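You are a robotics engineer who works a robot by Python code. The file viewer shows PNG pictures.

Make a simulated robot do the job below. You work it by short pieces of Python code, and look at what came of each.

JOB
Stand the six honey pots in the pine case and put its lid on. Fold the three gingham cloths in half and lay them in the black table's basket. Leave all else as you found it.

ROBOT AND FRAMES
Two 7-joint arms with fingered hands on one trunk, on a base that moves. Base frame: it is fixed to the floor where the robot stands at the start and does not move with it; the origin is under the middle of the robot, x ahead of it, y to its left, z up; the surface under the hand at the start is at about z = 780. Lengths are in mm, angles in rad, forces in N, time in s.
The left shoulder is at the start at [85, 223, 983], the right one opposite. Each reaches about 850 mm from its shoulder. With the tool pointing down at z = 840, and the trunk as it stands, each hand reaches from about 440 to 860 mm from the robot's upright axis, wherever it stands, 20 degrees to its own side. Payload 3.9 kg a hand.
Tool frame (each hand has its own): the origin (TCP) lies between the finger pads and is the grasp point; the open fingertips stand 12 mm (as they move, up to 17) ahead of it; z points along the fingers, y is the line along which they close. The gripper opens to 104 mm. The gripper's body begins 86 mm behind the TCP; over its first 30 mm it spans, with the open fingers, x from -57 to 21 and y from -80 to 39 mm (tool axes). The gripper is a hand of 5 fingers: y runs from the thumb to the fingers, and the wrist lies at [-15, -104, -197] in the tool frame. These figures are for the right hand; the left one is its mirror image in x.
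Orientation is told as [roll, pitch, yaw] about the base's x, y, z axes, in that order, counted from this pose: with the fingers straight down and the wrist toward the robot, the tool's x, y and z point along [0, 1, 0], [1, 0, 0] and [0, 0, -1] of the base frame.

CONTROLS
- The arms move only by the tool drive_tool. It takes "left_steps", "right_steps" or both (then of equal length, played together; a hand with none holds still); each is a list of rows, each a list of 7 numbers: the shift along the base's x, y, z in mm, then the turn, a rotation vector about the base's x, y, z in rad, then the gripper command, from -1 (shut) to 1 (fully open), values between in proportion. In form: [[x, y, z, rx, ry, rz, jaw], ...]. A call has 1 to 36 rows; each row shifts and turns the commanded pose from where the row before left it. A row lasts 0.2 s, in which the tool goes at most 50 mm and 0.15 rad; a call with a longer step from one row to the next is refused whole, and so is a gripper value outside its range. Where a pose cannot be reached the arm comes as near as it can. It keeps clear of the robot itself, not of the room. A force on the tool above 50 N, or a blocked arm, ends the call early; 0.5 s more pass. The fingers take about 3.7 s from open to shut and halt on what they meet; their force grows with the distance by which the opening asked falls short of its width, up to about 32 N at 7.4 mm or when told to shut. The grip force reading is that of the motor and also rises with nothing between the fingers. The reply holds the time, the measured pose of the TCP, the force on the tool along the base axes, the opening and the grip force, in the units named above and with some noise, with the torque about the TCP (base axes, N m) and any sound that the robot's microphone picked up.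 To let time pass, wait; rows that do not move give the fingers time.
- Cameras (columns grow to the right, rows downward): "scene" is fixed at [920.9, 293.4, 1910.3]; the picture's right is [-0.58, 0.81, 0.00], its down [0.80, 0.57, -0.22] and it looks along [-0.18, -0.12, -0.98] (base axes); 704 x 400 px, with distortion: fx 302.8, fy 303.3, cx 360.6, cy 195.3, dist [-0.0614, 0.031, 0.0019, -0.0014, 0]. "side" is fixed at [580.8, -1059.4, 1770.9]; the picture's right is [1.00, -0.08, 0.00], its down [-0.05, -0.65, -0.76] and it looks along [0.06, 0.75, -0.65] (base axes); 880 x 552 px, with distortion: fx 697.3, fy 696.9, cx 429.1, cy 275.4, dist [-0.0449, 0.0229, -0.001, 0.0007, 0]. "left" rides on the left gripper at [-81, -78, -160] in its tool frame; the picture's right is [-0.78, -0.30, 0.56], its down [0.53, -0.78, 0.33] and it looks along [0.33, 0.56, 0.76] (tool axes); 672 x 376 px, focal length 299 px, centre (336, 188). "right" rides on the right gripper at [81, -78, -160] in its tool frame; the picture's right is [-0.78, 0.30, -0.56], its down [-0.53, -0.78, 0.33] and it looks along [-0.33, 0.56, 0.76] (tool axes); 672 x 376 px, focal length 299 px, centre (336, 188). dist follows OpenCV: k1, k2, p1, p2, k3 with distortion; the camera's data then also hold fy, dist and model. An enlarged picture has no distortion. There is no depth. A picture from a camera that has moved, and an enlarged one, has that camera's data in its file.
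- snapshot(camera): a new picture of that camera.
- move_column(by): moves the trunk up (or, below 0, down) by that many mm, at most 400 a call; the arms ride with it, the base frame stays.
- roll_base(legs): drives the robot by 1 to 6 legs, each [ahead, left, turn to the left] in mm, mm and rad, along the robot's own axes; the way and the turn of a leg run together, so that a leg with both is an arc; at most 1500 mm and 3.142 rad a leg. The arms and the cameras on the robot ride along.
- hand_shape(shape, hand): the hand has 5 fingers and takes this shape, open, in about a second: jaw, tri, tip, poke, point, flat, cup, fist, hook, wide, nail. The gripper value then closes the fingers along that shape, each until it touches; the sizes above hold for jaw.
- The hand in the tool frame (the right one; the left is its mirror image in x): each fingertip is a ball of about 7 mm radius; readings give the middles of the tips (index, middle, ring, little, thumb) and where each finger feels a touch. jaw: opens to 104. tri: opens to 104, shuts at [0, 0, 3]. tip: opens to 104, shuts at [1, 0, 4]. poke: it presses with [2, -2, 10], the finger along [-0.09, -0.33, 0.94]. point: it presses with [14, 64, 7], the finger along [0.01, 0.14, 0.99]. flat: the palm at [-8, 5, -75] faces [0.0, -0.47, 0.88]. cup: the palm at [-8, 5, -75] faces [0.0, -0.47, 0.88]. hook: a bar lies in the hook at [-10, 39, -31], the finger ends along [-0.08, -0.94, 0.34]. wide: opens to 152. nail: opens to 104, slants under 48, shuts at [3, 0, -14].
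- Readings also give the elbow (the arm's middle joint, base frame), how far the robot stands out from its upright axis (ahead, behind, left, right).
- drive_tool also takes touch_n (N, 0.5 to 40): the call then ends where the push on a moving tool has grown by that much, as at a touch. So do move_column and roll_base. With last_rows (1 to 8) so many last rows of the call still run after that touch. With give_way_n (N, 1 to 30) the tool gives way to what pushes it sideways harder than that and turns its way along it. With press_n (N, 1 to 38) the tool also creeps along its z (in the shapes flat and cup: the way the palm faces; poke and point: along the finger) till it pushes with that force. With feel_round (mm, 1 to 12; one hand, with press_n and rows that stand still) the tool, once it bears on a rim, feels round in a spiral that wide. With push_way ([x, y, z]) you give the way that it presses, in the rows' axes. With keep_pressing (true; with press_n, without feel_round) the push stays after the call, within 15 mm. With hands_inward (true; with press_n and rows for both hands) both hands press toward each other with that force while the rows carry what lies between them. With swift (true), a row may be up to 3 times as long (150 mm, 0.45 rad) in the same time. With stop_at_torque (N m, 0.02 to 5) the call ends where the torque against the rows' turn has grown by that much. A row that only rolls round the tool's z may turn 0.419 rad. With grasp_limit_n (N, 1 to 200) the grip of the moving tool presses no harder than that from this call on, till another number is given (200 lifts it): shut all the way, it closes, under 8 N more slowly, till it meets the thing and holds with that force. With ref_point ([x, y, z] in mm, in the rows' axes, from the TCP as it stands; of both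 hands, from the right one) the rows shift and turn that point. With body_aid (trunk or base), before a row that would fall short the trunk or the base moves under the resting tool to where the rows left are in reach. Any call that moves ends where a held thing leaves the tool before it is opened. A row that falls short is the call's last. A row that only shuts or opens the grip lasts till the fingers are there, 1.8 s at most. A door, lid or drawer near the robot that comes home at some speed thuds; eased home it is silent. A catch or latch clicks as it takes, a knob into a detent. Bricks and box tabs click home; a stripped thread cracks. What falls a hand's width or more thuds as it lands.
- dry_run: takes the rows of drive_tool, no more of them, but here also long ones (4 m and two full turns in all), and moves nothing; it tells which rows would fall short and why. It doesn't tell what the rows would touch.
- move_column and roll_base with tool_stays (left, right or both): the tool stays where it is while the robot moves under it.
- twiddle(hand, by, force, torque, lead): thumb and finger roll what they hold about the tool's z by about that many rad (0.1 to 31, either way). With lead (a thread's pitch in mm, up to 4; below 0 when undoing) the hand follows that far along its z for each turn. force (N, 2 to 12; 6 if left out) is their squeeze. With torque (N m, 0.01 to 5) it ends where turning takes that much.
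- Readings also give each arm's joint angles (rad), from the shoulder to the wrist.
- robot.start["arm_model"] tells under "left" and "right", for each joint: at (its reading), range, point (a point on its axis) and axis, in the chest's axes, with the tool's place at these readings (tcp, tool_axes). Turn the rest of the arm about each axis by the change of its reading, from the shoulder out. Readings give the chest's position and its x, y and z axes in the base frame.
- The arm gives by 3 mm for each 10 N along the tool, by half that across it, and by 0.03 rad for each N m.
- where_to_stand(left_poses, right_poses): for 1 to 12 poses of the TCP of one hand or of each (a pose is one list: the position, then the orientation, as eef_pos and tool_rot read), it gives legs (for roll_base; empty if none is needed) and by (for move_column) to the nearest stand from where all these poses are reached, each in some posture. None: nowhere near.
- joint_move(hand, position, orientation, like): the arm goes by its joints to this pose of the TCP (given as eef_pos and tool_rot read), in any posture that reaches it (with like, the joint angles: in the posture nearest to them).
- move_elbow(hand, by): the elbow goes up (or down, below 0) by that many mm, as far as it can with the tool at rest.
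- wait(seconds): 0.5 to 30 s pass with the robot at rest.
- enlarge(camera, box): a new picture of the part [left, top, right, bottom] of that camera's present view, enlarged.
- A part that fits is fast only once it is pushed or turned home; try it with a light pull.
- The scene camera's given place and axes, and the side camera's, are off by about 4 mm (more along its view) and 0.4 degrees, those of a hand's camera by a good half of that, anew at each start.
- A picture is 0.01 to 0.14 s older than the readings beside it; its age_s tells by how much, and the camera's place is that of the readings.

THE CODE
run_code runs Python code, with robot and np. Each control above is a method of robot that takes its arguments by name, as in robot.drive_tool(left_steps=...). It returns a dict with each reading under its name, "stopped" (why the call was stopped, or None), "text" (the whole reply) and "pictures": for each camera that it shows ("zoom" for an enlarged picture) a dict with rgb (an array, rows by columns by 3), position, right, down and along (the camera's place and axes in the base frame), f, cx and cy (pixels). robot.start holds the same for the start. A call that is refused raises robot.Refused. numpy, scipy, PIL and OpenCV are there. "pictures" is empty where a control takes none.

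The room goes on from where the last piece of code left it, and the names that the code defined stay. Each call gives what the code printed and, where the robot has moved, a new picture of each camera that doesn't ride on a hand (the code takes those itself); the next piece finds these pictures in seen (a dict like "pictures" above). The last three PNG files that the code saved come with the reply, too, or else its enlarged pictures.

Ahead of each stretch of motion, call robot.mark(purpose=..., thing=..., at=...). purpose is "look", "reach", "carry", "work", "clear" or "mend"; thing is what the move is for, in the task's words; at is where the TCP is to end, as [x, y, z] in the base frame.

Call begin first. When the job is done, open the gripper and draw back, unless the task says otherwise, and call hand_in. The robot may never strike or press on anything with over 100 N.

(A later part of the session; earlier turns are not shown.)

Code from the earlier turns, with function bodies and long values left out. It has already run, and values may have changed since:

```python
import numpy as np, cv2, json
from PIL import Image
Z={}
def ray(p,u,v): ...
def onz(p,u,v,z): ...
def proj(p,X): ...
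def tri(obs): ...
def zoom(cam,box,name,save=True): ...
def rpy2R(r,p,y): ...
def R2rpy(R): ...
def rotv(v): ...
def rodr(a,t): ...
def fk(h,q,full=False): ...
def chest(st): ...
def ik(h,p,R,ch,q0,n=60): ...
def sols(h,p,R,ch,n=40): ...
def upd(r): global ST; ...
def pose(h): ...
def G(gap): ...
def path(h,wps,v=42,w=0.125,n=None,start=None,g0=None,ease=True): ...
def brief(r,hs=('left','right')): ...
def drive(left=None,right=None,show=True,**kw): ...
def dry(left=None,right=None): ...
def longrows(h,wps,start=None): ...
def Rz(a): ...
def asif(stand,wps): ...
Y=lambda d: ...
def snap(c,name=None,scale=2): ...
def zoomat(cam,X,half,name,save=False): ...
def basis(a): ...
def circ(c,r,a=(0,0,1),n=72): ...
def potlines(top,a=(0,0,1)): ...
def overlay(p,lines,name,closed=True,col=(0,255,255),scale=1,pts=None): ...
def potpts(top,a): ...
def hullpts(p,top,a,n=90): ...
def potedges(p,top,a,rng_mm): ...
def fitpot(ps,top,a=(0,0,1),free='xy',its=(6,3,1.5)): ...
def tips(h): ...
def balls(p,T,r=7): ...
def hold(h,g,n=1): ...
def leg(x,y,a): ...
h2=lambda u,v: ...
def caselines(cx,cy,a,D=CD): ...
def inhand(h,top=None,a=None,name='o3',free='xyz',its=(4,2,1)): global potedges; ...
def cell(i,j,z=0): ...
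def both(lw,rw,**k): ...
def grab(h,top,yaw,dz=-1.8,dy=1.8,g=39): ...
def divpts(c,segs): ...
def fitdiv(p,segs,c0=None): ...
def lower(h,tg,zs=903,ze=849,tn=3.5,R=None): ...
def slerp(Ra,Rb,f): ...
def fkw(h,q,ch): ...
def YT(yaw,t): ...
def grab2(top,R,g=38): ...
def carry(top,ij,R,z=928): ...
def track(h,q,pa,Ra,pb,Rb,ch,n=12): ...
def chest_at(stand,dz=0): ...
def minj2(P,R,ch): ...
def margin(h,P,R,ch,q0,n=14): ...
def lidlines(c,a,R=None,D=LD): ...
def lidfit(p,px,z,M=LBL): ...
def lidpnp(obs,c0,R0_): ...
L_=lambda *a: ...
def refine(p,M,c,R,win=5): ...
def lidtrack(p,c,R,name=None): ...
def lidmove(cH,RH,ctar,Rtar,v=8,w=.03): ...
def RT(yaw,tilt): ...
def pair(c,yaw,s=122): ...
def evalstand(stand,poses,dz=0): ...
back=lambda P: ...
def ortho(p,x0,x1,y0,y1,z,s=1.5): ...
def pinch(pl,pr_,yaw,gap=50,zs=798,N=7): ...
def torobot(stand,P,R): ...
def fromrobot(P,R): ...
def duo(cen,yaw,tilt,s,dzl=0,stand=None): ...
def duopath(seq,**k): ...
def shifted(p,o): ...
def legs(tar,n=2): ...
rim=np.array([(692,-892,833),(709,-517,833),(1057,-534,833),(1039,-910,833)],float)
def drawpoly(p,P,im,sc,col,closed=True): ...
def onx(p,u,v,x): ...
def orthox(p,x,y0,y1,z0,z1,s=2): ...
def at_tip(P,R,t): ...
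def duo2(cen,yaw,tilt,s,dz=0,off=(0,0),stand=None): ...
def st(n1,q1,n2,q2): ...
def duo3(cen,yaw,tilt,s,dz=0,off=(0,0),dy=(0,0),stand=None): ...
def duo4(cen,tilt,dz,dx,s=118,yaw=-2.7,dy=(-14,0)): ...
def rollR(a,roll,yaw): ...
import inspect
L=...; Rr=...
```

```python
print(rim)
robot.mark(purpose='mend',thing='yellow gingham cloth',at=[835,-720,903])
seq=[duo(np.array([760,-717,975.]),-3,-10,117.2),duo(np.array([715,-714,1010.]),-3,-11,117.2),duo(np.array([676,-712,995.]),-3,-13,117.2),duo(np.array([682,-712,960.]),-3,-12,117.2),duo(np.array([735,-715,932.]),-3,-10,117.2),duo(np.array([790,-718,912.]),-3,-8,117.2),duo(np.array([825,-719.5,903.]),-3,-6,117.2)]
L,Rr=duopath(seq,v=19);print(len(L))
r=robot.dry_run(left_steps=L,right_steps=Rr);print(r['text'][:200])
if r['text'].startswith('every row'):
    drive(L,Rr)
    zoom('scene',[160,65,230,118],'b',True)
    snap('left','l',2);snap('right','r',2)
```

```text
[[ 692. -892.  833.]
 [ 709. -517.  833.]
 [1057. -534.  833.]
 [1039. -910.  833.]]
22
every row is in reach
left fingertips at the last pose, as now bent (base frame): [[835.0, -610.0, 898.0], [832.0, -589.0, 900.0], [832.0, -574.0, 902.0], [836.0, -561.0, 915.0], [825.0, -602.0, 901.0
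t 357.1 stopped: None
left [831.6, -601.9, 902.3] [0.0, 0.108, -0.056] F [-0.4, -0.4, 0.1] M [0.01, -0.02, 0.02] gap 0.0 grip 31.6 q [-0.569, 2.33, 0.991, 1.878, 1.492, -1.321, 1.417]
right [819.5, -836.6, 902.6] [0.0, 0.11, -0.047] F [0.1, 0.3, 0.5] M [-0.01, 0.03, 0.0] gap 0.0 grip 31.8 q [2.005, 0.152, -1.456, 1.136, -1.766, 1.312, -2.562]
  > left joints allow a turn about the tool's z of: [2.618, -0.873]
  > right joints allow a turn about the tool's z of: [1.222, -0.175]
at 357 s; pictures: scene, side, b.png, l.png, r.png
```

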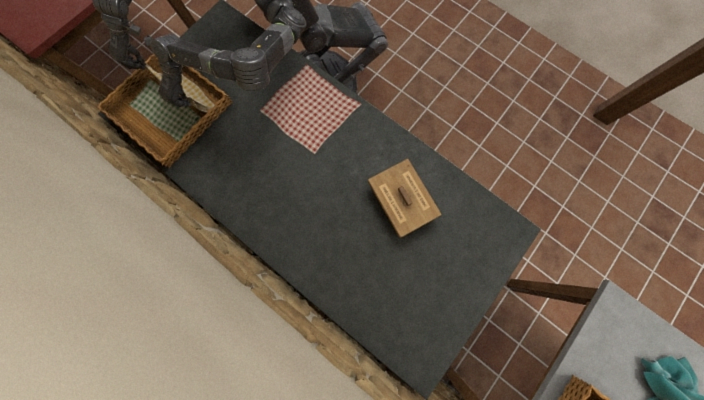

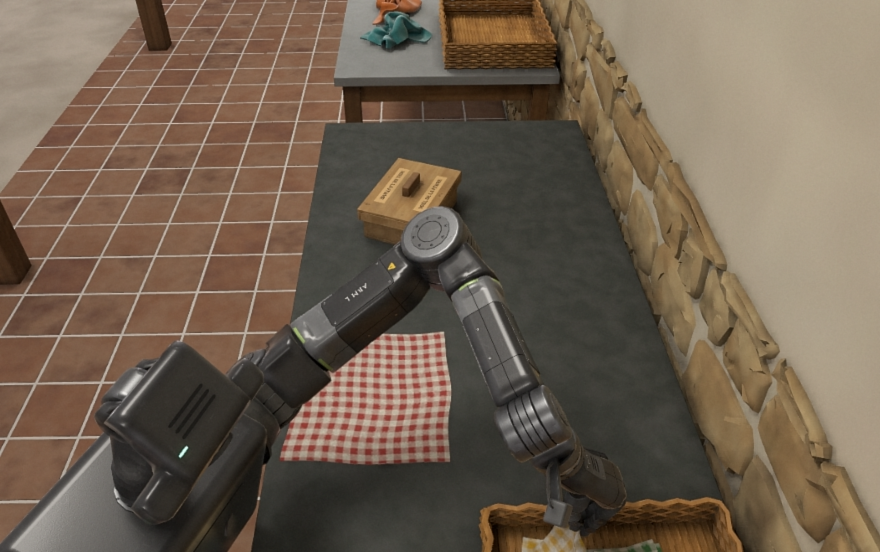

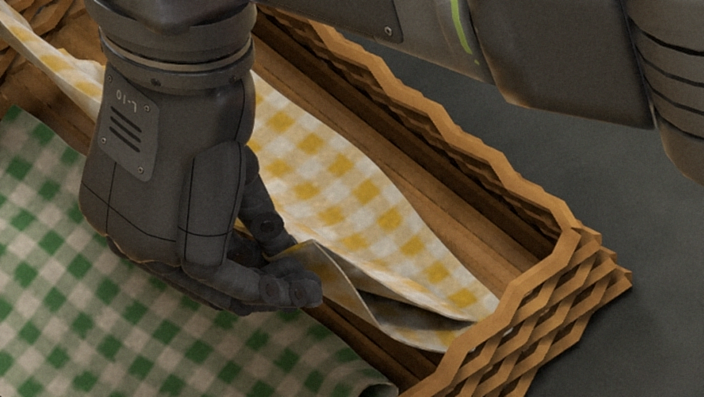

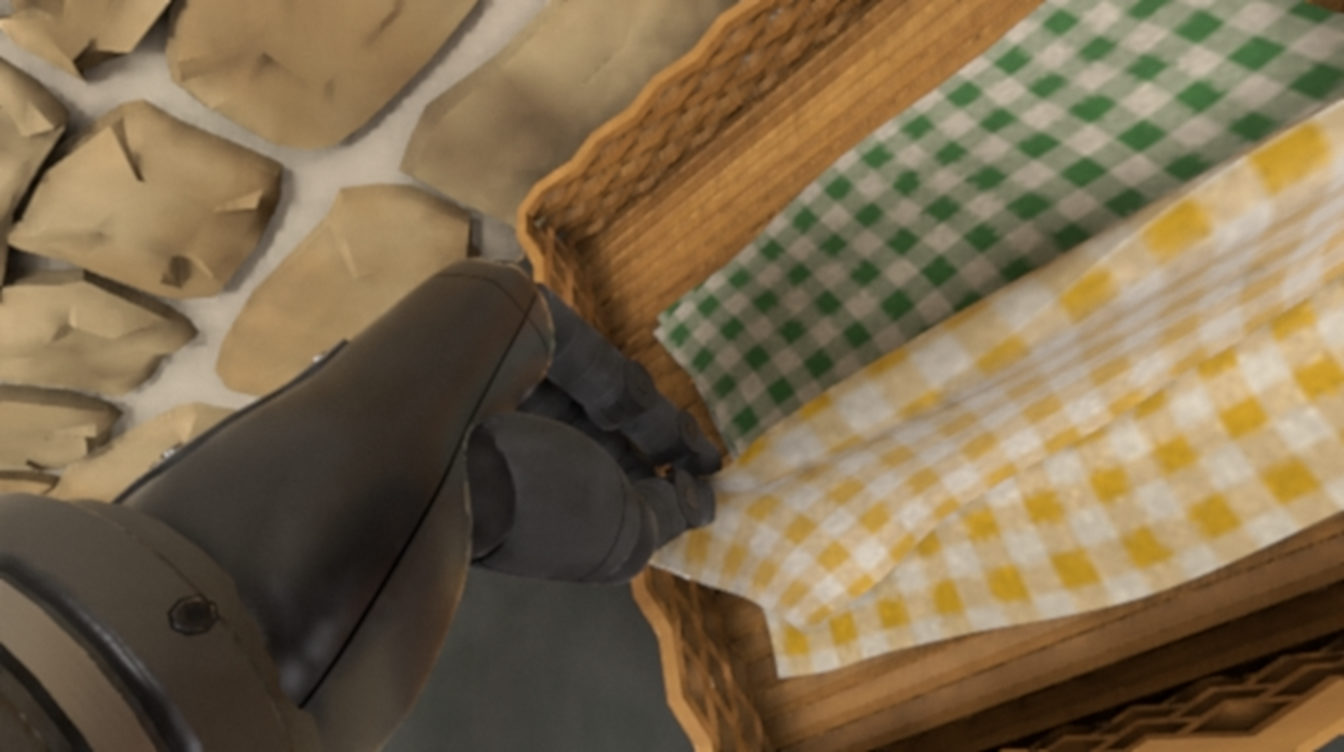

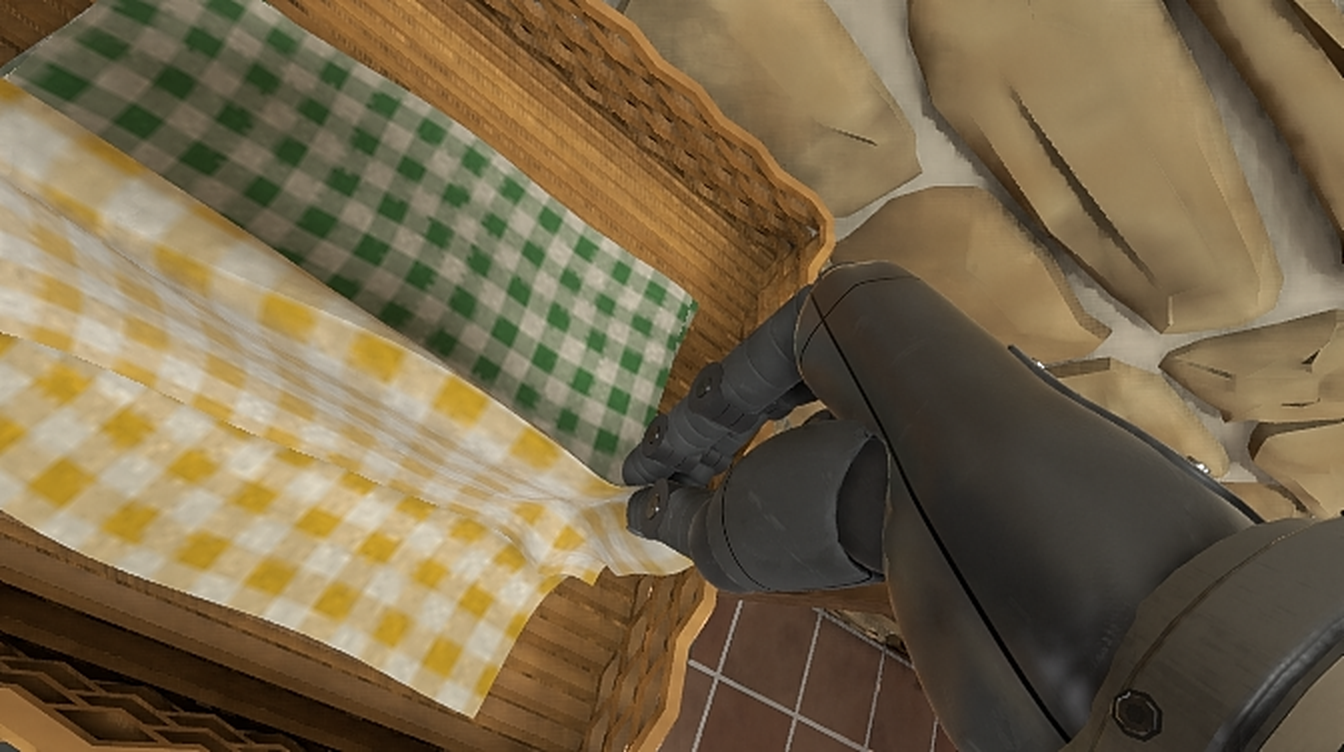

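```python
l,r_=Z['l'],Z['r']
print('long edge L cam',[onz(l,u/2,v/2,790).round() for u,v in [(779,678),(950,635),(1130,600),(1340,515)]])
print('long edge R cam',[onz(r_,u/2,v/2,790).round() for u,v in [(2,510),(150,585),(330,645),(474,717)]])
for z in (795,805,815):
    print(z,'short L',[onz(l,u/2,v/2,z).round() for u,v in [(790,627),(870,585),(960,510),(1100,420),(1340,275)]])
    print(z,'short R',[onz(r_,u/2,v/2,z).round() for u,v in [(2,332),(200,410),(400,490),(520,565),(595,585)]])
Image.fromarray(ortho(l,690,900,-900,-520,790,s=2.6)).save('o1.png')
Image.fromarray(ortho(r_,690,900,-900,-520,790,s=2.6)).save('o2.png')
```

```text
long edge L cam [array([ 774., -554.,  790.]), array([ 759., -630.,  790.]), array([ 744., -691.,  790.]), array([ 741., -756.,  790.])]
long edge R cam [array([ 747., -672.,  790.]), array([ 740., -719.,  790.]), array([ 740., -782.,  790.]), array([ 733., -846.,  790.])]
795 short L [array([ 789., -572.,  795.]), array([ 789., -613.,  795.]), array([ 797., -661.,  795.]), array([ 800., -723.,  795.]), array([ 803., -807.,  795.])]
795 short R [array([ 795., -640.,  795.]), array([ 798., -699.,  795.]), array([ 801., -775.,  795.]), array([ 793., -836.,  795.]), array([ 798., -874.,  795.])]
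805 short L [array([ 789., -576.,  805.]), array([ 788., -615.,  805.]), array([ 796., -662.,  805.]), array([ 799., -721.,  805.]), array([ 801., -803.,  805.])]
805 short R [array([ 794., -644.,  805.]), array([ 797., -701.,  805.]), array([ 800., -775.,  805.]), array([ 792., -833.,  805.]), array([ 797., -870.,  805.])]
815 short L [array([ 788., -579.,  815.]), array([ 787., -618.,  815.]), array([ 795., -663.,  815.]), array([ 798., -719.,  815.]), array([ 800., -798.,  815.])]
815 short R [array([ 793., -648.,  815.]), array([ 796., -703.,  815.]), array([ 799., -774.,  815.]), array([ 791., -830.,  815.]), array([ 796., -865.,  815.])]
at 357 s; pictures: o1.png, o2.png
```

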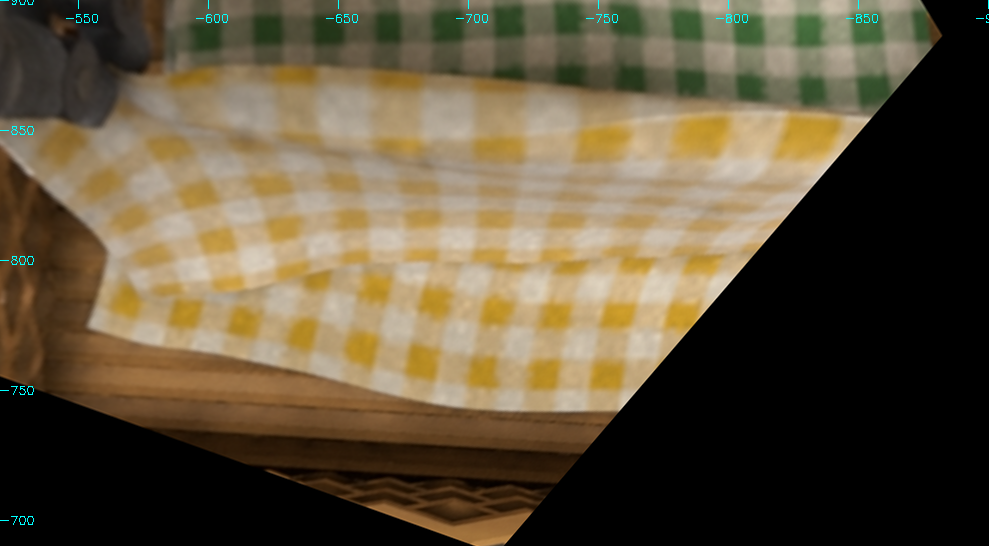

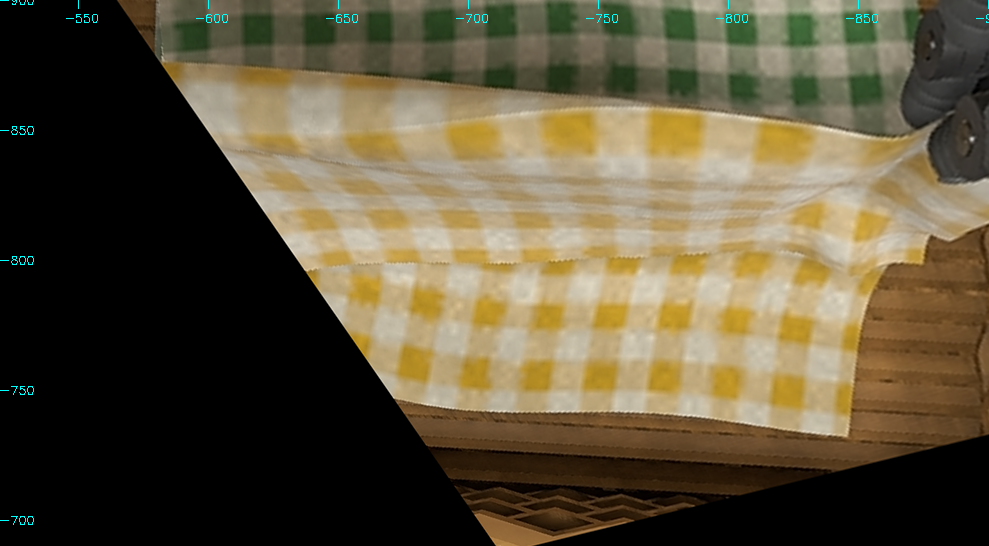

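```python
robot.mark(purpose='work',thing='yellow gingham cloth',at=[771,-706,905])
seq=[duo(np.array([800,-713,908.]),-7.5,-6,117.2),duo(np.array([770,-706,906.]),-12,-6,117.2,dzl=-2)]
L,Rr=duopath(seq,v=12,w=.05);print(len(L))
drive(L,Rr)
zoom('scene',[160,65,230,118],'b',True)
l=snap('left','l',2);r_=snap('right','r',2)
```

```text
9
t 359.6 stopped: None
left [793.7, -591.1, 904.6] [-0.007, 0.101, -0.204] F [0.6, 0.0, 0.3] M [-0.02, 0.13, 0.0] gap 0.0 grip 32.1 q [-0.531, 2.231, 1.021, 2.037, 1.48, -1.312, 1.349]
right [745.4, -820.4, 906.2] [0.002, 0.103, -0.209] F [0.2, 0.2, 0.5] M [-0.01, 0.05, 0.0] gap 0.0 grip 32.5 q [2.061, 0.305, -1.494, 1.552, -1.812, 1.414, -2.138]
  > left joints allow a turn about the tool's z of: [2.793, -1.222]
  > right joints allow a turn about the tool's z of: [1.571, -0.524]
at 360 s; pictures: scene, side, b.png, l.png, r.png
```

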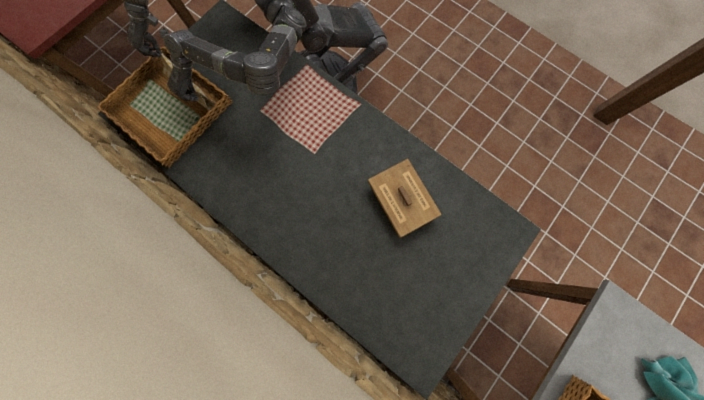

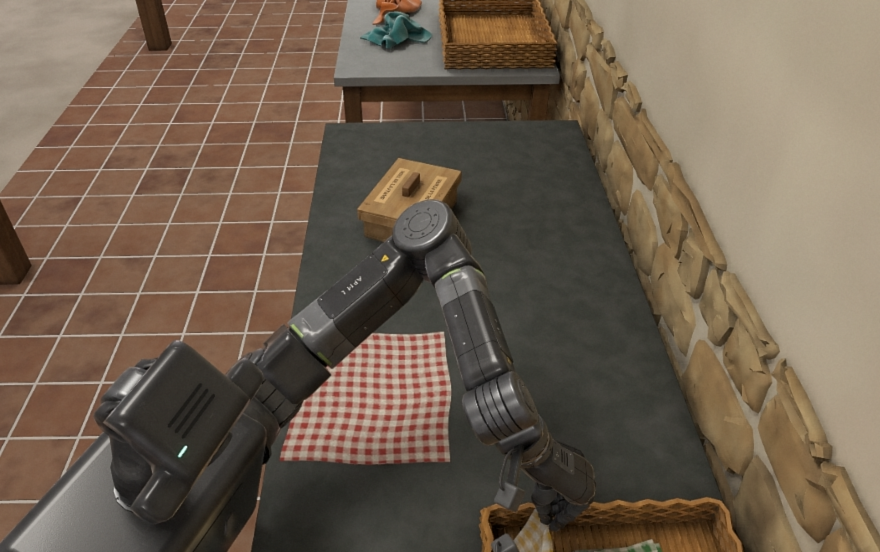

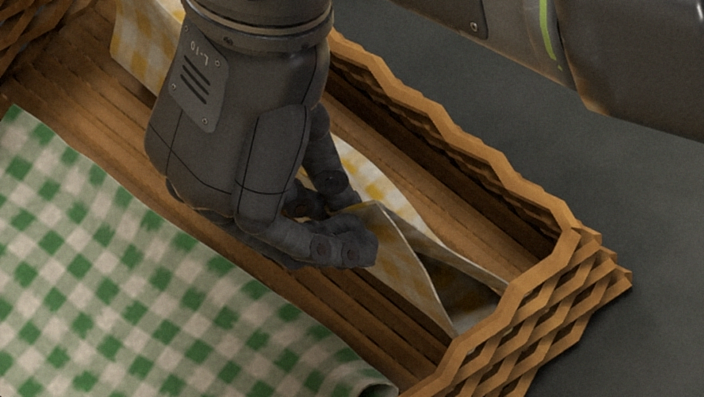

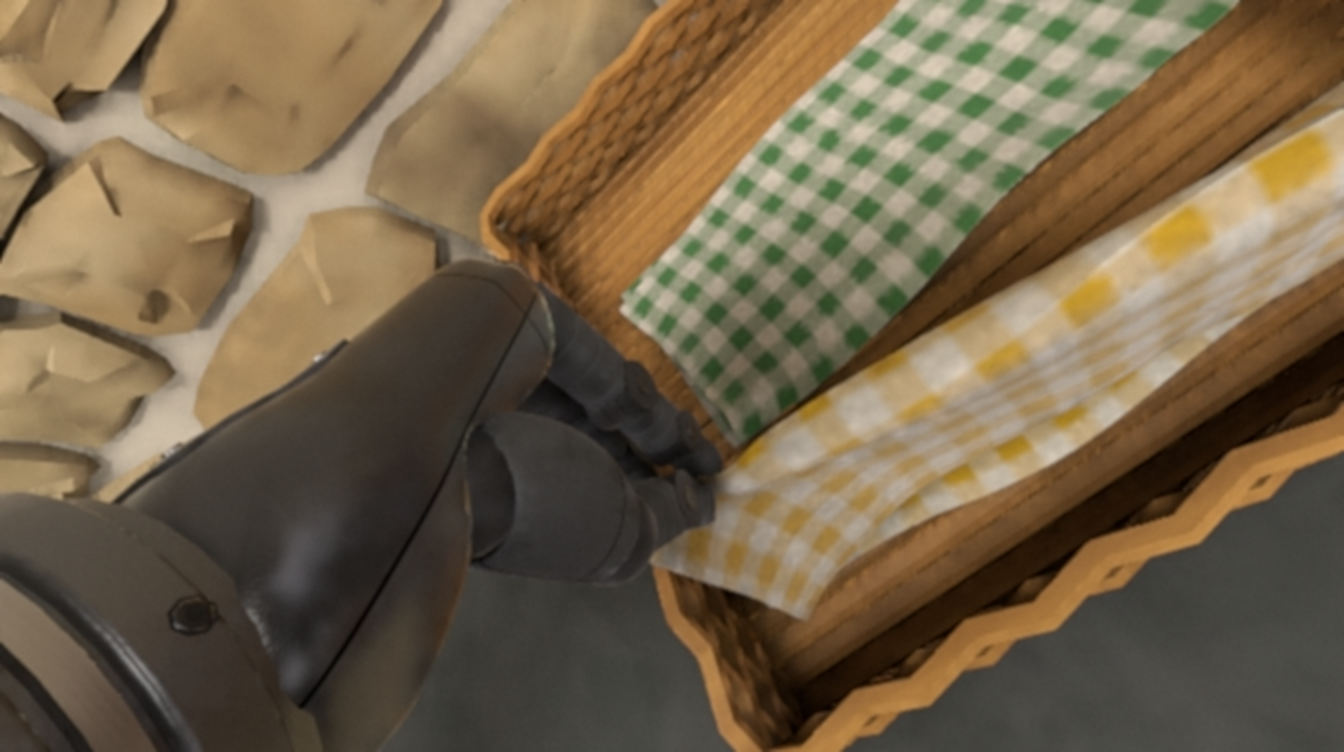

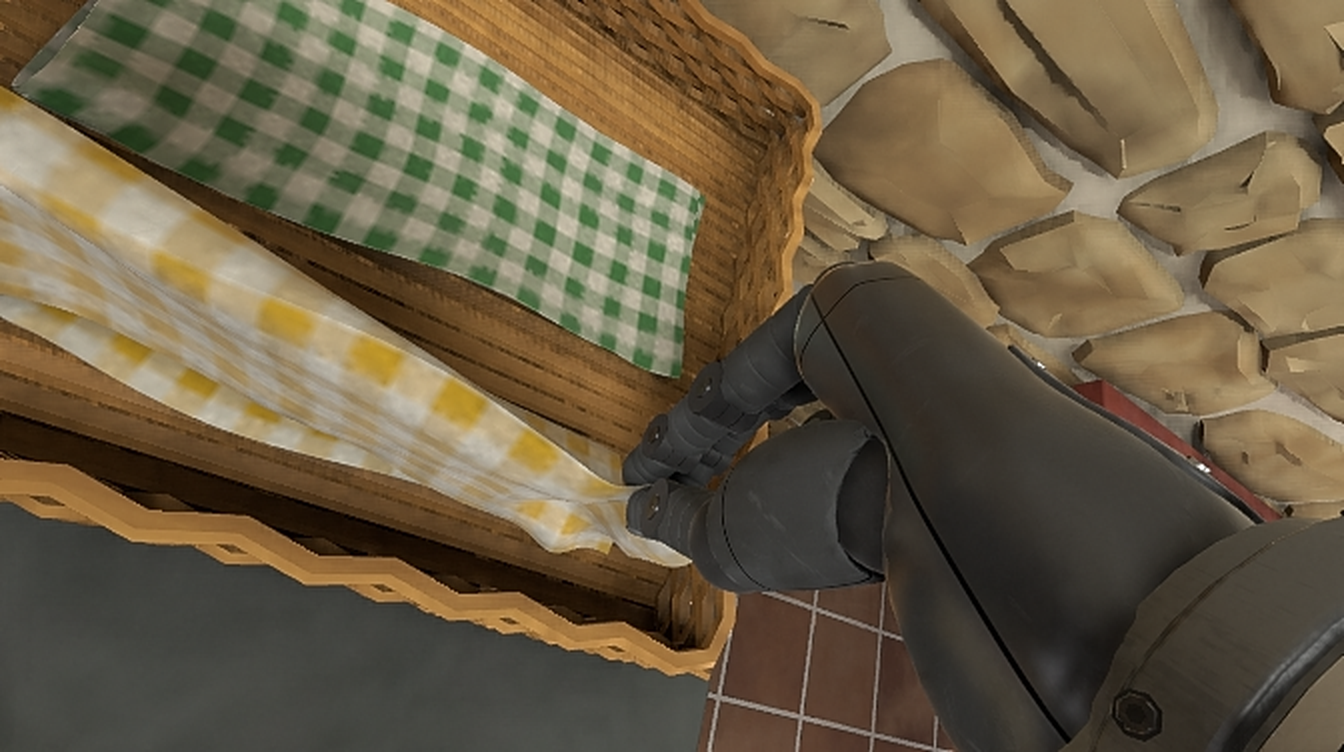

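```python
zoom('scene',[152,52,192,82],'b',True)
zoom('right',[215,180,365,300],'c',True)
zoom('scene',[185,85,225,115],'d',True)
```

```text
at 360 s; pictures: b.png, c.png, d.png
```

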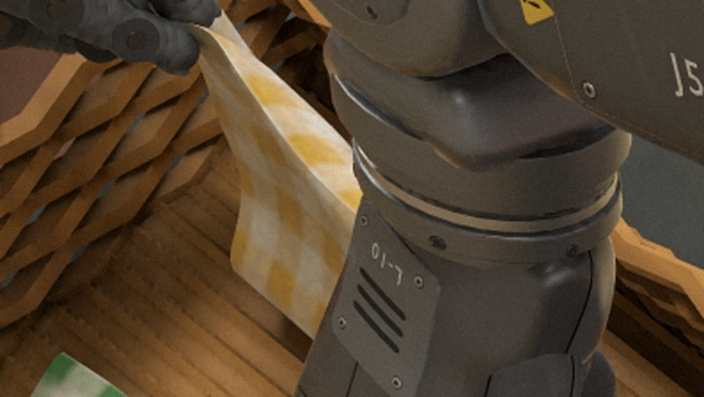

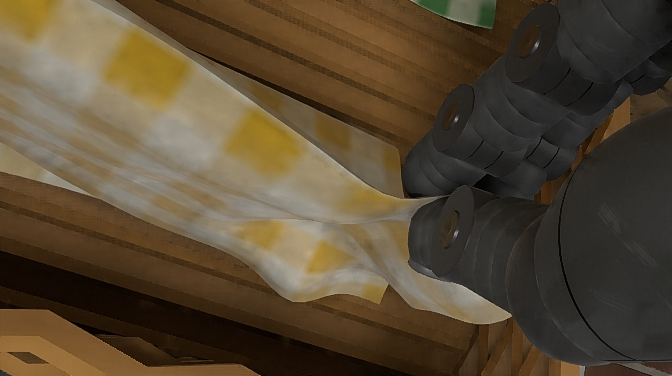

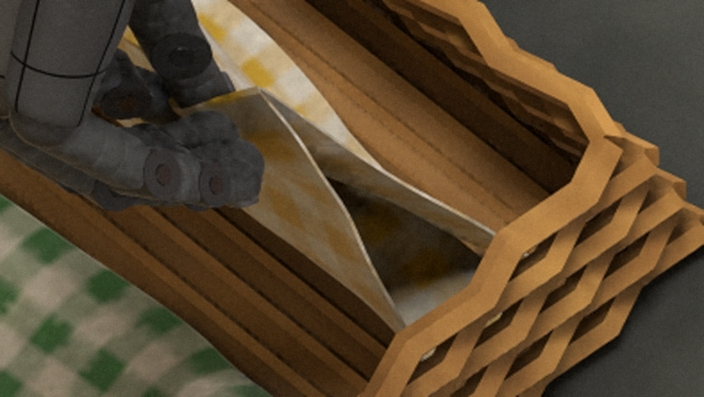

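```python
print(tri([(Z['b'],232,262),(Z['c'],400,148)]))
robot.mark(purpose='carry',thing='yellow gingham cloth',at=[853,-720,830])
seq=[duo(np.array([773,-706.5,895.]),-11.5,-6,117.2),duo(np.array([784,-708,881.]),-10.5,-8,117.2),duo(np.array([803,-712,865.]),-9,-11,117.2),duo(np.array([826,-717,849.]),-8,-15,117.2,dzl=2)]
L,Rr=duopath(seq,v=10,w=.05);print(len(L))
drive(L,Rr)
zoom('scene',[160,70,230,123],'b',True)
l=snap('left','l',2);r_=snap('right','r',2)
```

```text
(array([ 776.5, -844.4,  804.9]), [6.2, 6.2])
11
t 362.8 stopped: None
left [842.1, -601.4, 851.4] [0.005, 0.264, -0.145] F [0.2, 0.0, 0.3] M [-0.02, 0.07, 0.0] gap 0.0 grip 32.1 q [-0.698, 2.335, 0.977, 1.752, 1.585, -1.236, 1.215]
right [809.8, -833.4, 848.7] [-0.002, 0.258, -0.143] F [0.0, 0.3, 0.5] M [-0.03, 0.0, 0.0] gap 0.0 grip 32.6 q [1.953, 0.093, -1.52, 1.049, -1.728, 1.365, -2.506]
  > left joints allow a turn about the tool's z of: [2.269, -0.873]
  > right joints allow a turn about the tool's z of: [1.047, -0.349]
at 363 s; pictures: scene, side, b.png, l.png, r.png
```

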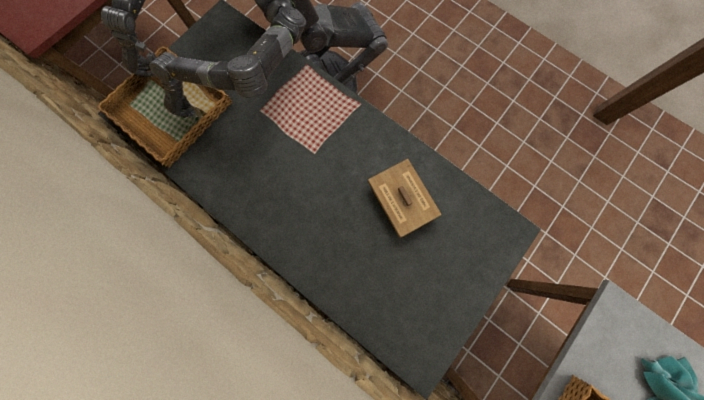

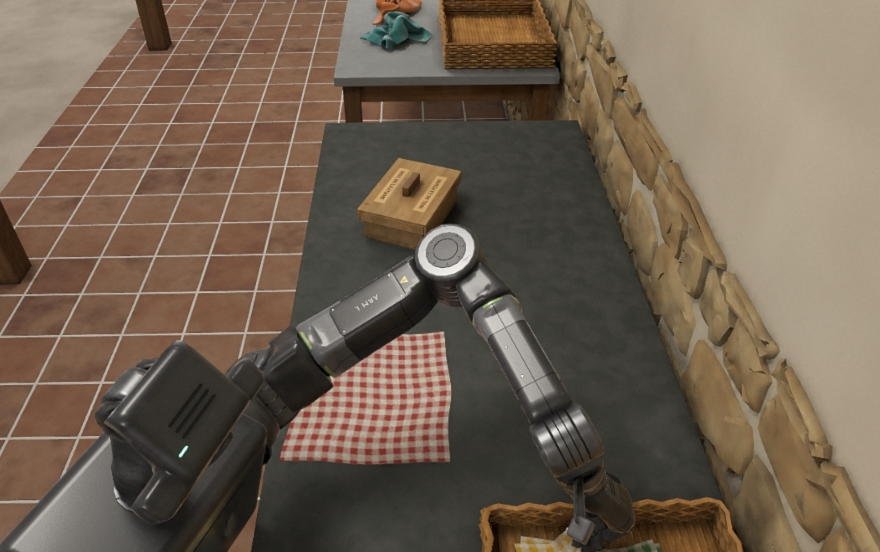

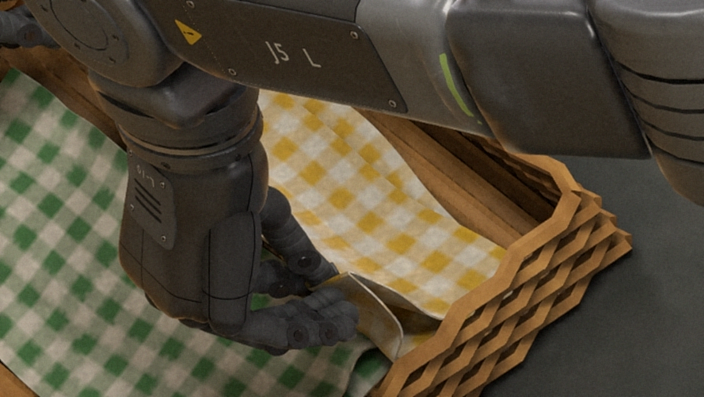

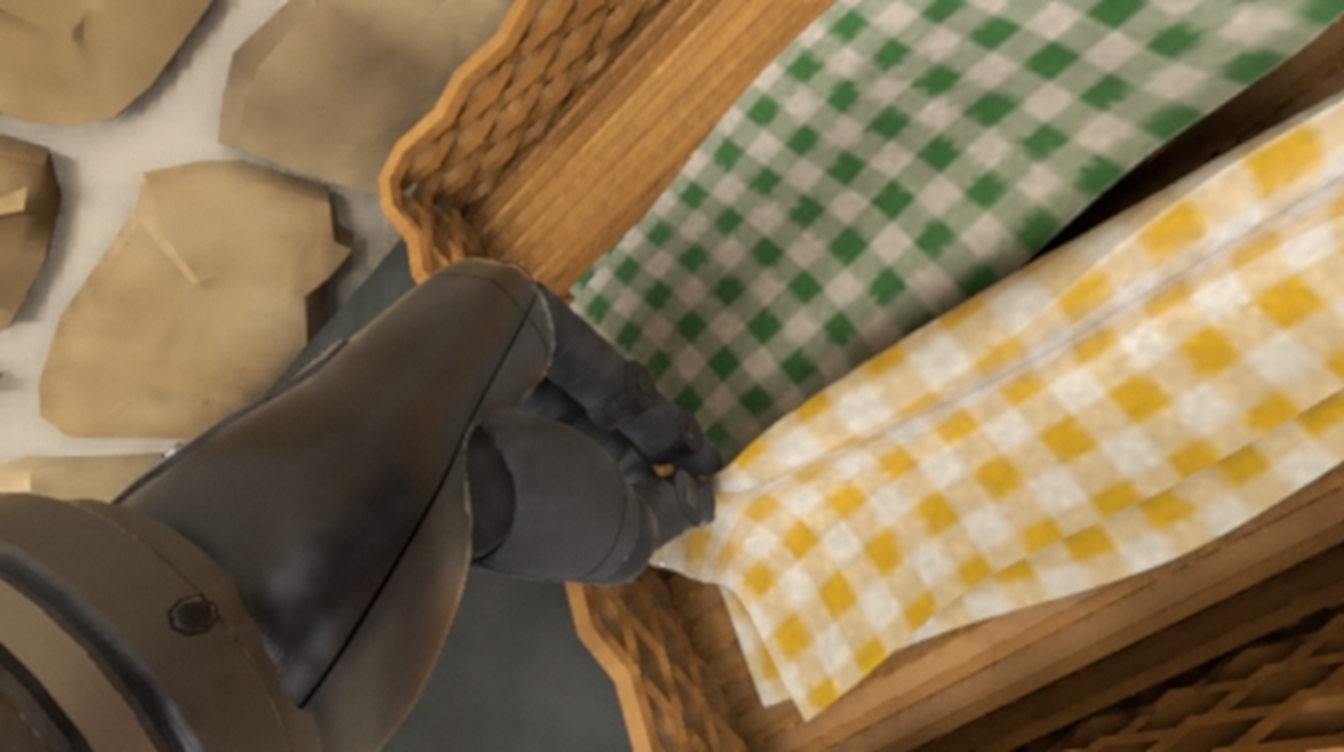

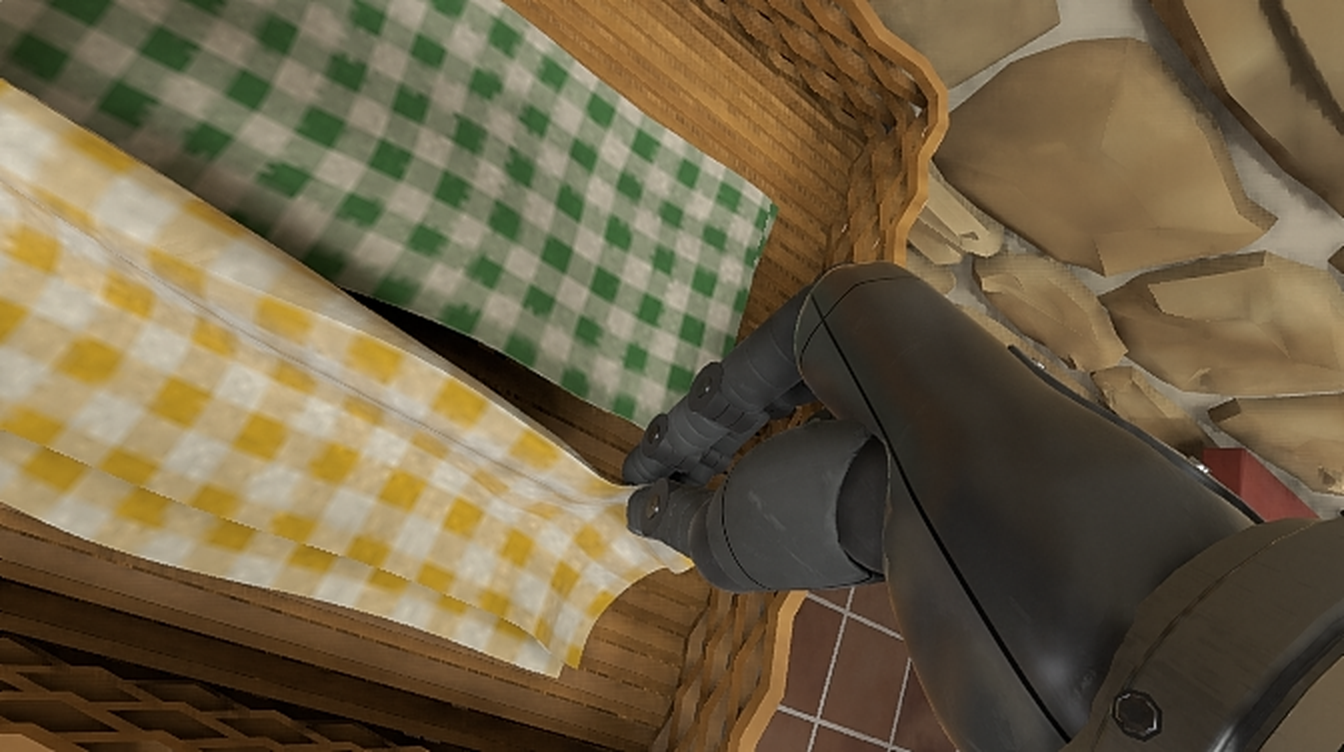

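```python
print('long',[onz(l,u/2,v/2,790).round() for u,v in [(763,706),(950,632),(1150,570)]],[onz(r_,u/2,v/2,790).round() for u,v in [(100,545),(330,602),(557,677)]])
print('short',[onz(l,u/2,v/2,793).round() for u,v in [(806,721),(950,603),(1150,500)]],[onz(r_,u/2,v/2,793).round() for u,v in [(100,470),(330,553),(578,669)]])
for t in (-15,-20,-25):
    seq=[duo(np.array([842,-719.5,838.]),-7.5,(t-15)/2,117.2,dzl=4),duo(np.array([858,-722,828.]),-7,t,117,dzl=6),duo(np.array([870,-723,830.]),-7,t,117,dzl=6)]
    L,Rr=duopath(seq,v=10,w=.05);r=robot.dry_run(left_steps=L,right_steps=Rr);print(t,len(L),r['text'][:600])
```

```text
long [array([ 771., -553.,  790.]), array([ 759., -629.,  790.]), array([ 744., -689.,  790.])] [array([ 743., -697.,  790.]), array([ 743., -760.,  790.]), array([ 737., -845.,  790.])]
short [array([ 760., -566.,  793.]), array([ 766., -635.,  793.]), array([ 760., -703.,  793.])] [array([ 762., -689.,  793.]), array([ 758., -754.,  793.]), array([ 742., -851.,  793.])]
-15 8 every row is in reach
left fingertips at the last pose, as now bent (base frame): [[887.0, -614.0, 830.0], [886.0, -594.0, 833.0], [887.0, -579.0, 835.0], [894.0, -566.0, 847.0], [878.0, -606.0, 834.0]]
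right fingertips at the last pose, as now bent (base frame): [[859.0, -832.0, 824.0], [857.0, -847.0, 825.0], [852.0, -867.0, 830.0], [854.0, -882.0, 842.0], [848.0, -838.0, 828.0]]
-20 8 right hand would fall short: row 8 (row 8: joint 7 at its end (1 is at the shoulder); short by 4.0 mm and 0.0 rad; the last pose is in reach with the trunk moved by -50.0 mm; with body_aid the robot looks for a place from which the rows are in reach)
left fingertips at the last pose, as now bent (base frame): [[886.0, -614.0, 830.0], [885.0, -594.0, 833.0], [887.0, -579.0, 835.0], [895.0, -566.0, 847.0], [878.0, -606.0, 835.0]]
right fingertips at the last pose, as now bent (base frame): [[858.0, -832.0, 824.0], [857.0, -847.0, 825.0], [852.0, -867.0, 830.0], [855.0, -882.0, 841.0], [848.0, -8
-25 8 right hand would fall short: row 6, 7 (row 6: joint 7 at its end (1 is at the shoulder); short by 8.0 mm and 0.017 rad; no clear posture reaches the last pose from here; it does with the base 100.0 mm ahead and 0.0 to the left; it does with the tool turned by [0.279, -0.401, -0.157] rad about the base axes; with body_aid the robot looks for a place from which the rows are in reach)
left fingertips at the last pose, as now bent (base frame): [[886.0, -614.0, 830.0], [886.0, -594.0, 833.0], [887.0, -579.0, 835.0], [896.0, -566.0, 846.0], [879.0, -606.0, 836.0]]
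right fingertips at the last pose,
at 363 s; pictures: scene, side
```

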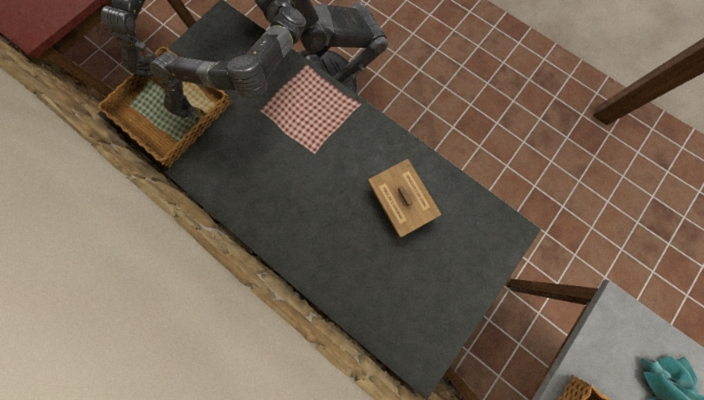

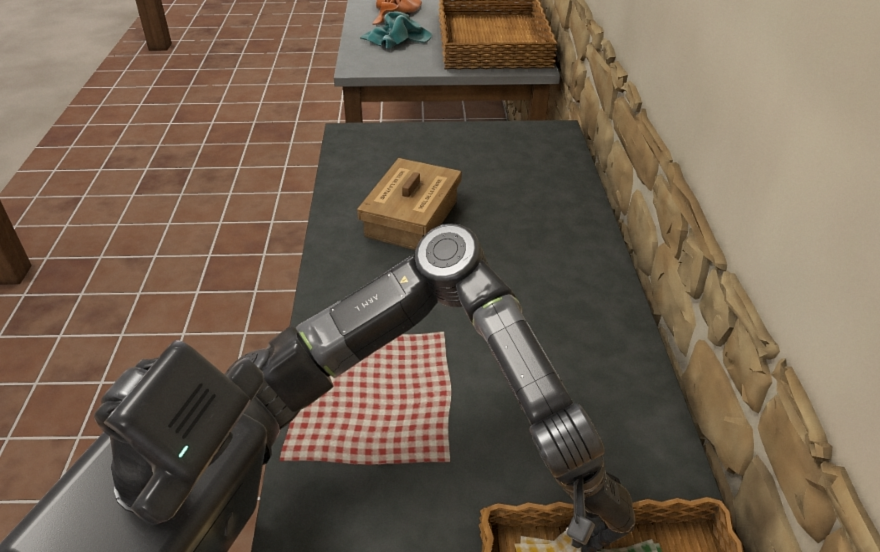

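```python
seq=[duo(np.array([841,-719.5,837.]),-6.5,-15,117.2,dzl=4),duo(np.array([853,-721,826.]),-5,-15,117,dzl=6)]
L,Rr=duopath(seq,v=10,w=.05);print(len(L))
drive(L,Rr)
robot.mark(purpose='clear',thing='yellow gingham cloth',at=[860,-721,930])
N=6
rows=[[15/N,-1.2/N,0,0,0,0,G(36*(i+1)/N)] for i in range(N)]+[[0,0,0,0,0,0,G(36)]]*2
print(robot.dry_run(left_steps=rows,right_steps=rows)['text'][:100])
drive(rows,rows)
l=snap('left','l',2);r_=snap('right','r',2)
zoom('scene',[160,70,230,123],'b',True)
```

```text
7
t 364.7 stopped: None
left [863.5, -604.2, 831.9] [0.0, 0.262, -0.084] F [0.1, 0.1, -0.1] M [-0.04, 0.05, 0.0] gap 0.0 grip 32.1 q [-0.749, 2.367, 0.955, 1.679, 1.566, -1.197, 1.248]
right [842.8, -837.4, 826.2] [0.0, 0.265, -0.087] F [-0.1, 0.1, 0.2] M [0.01, -0.01, 0.0] gap 0.0 grip 31.9 q [1.909, -0.03, -1.518, 0.778, -1.71, 1.309, -2.709]
  > left joints allow a turn about the tool's z of: [2.094, -0.873]
  > right joints allow a turn about the tool's z of: [0.698, -0.175]
every row is in reach
left fingertips at the last pose, as now bent (base frame): [[881.0, -613.0, 8
t 367.2 stopped: None
left [878.6, -604.9, 831.9] [0.0, 0.262, -0.085] F [0.2, 0.1, 0.1] M [-0.01, 0.07, 0.0] gap 35.5 grip 0.1 q [-0.784, 2.375, 0.984, 1.614, 1.567, -1.203, 1.201]
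right [857.3, -838.9, 826.2] [0.0, 0.265, -0.089] F [0.0, 0.0, 0.2] M [0.0, 0.0, 0.01] gap 35.2 grip 0.1 q [1.909, -0.108, -1.508, 0.614, -1.698, 1.299, -2.796]
  > left_mean force: [0.13, 0.13, 0.04]
  > right_mean force: [-0.01, -0.16, 0.48]
  > left joints allow a turn about the tool's z of: [1.92, -0.698]
  > right joints allow a turn about the tool's z of: [0.524, 0.0]
at 367 s; pictures: scene, side, l.png, r.png, b.png
```

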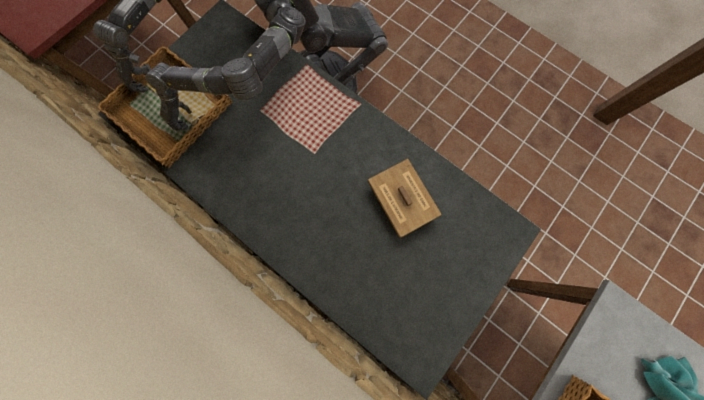

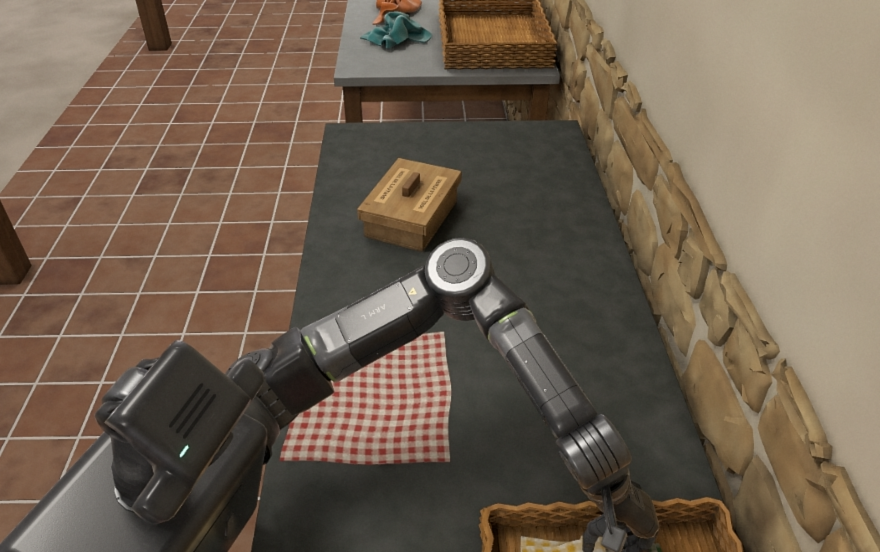

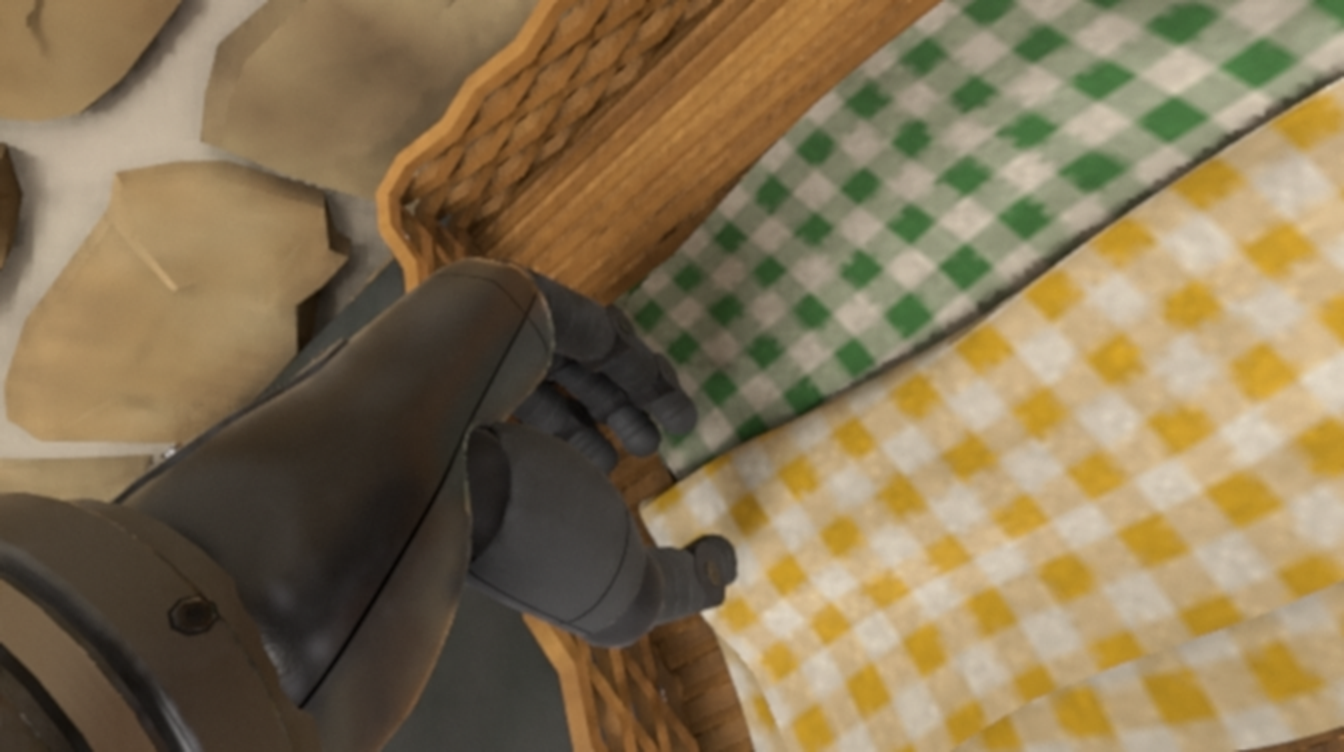

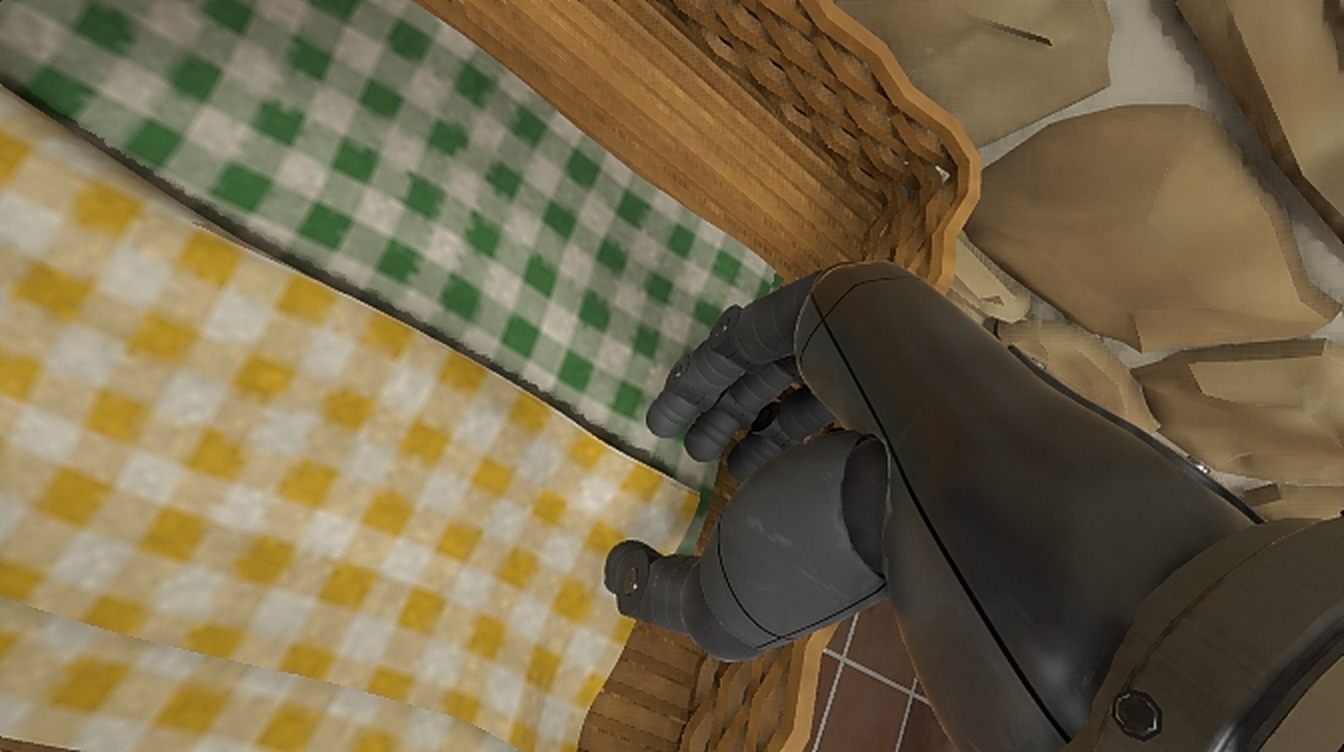

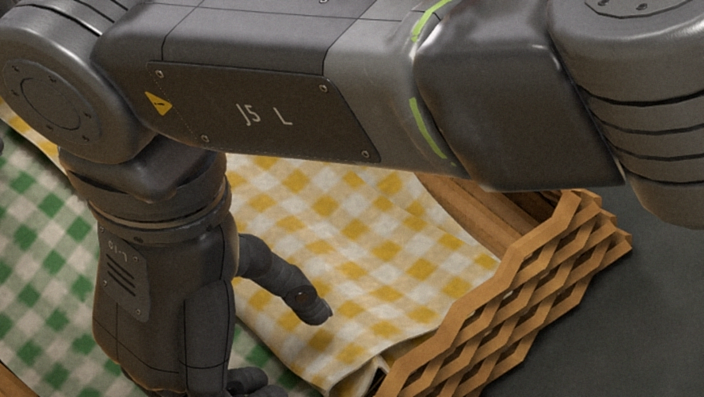

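```python
robot.mark(purpose='clear',thing='yellow gingham cloth',at=[814,-715,925])
seq=[duo(np.array([866,-722,850.]),-5,-12,117.2,dzl=5),duo(np.array([845,-719,895.]),-4.7,-6,117.2,dzl=2),duo(np.array([814,-715,925.]),-4.5,-0.2,117.2)]
L,Rr=duopath(seq,v=24,w=.09);print(len(L))
drive(L,Rr)
l=snap('left','l',2);r_=snap('right','r',2)
a=ortho(l,700,1010,-910,-520,797,s=1.9);b=ortho(r_,700,1010,-910,-520,797,s=1.9)
Image.fromarray(np.hstack([a,b])).save('o.png')
```

```text
7
t 369.7 stopped: None
left [823.9, -598.4, 925.0] [-0.004, 0.002, -0.079] F [0.4, 0.3, -0.1] M [-0.05, 0.08, -0.02] gap 35.5 grip 0.0 q [-0.517, 2.3, 1.005, 1.972, 1.408, -1.346, 1.47]
right [804.9, -830.8, 925.2] [-0.002, 0.003, -0.073] F [-0.1, 0.2, 0.4] M [-0.03, 0.0, -0.01] gap 35.2 grip 0.0 q [2.054, 0.237, -1.487, 1.332, -1.817, 1.262, -2.4]
  > left joints allow a turn about the tool's z of: [2.793, -1.047]
  > right joints allow a turn about the tool's z of: [1.396, -0.349]
at 370 s; pictures: scene, side, l.png, r.png, o.png
```

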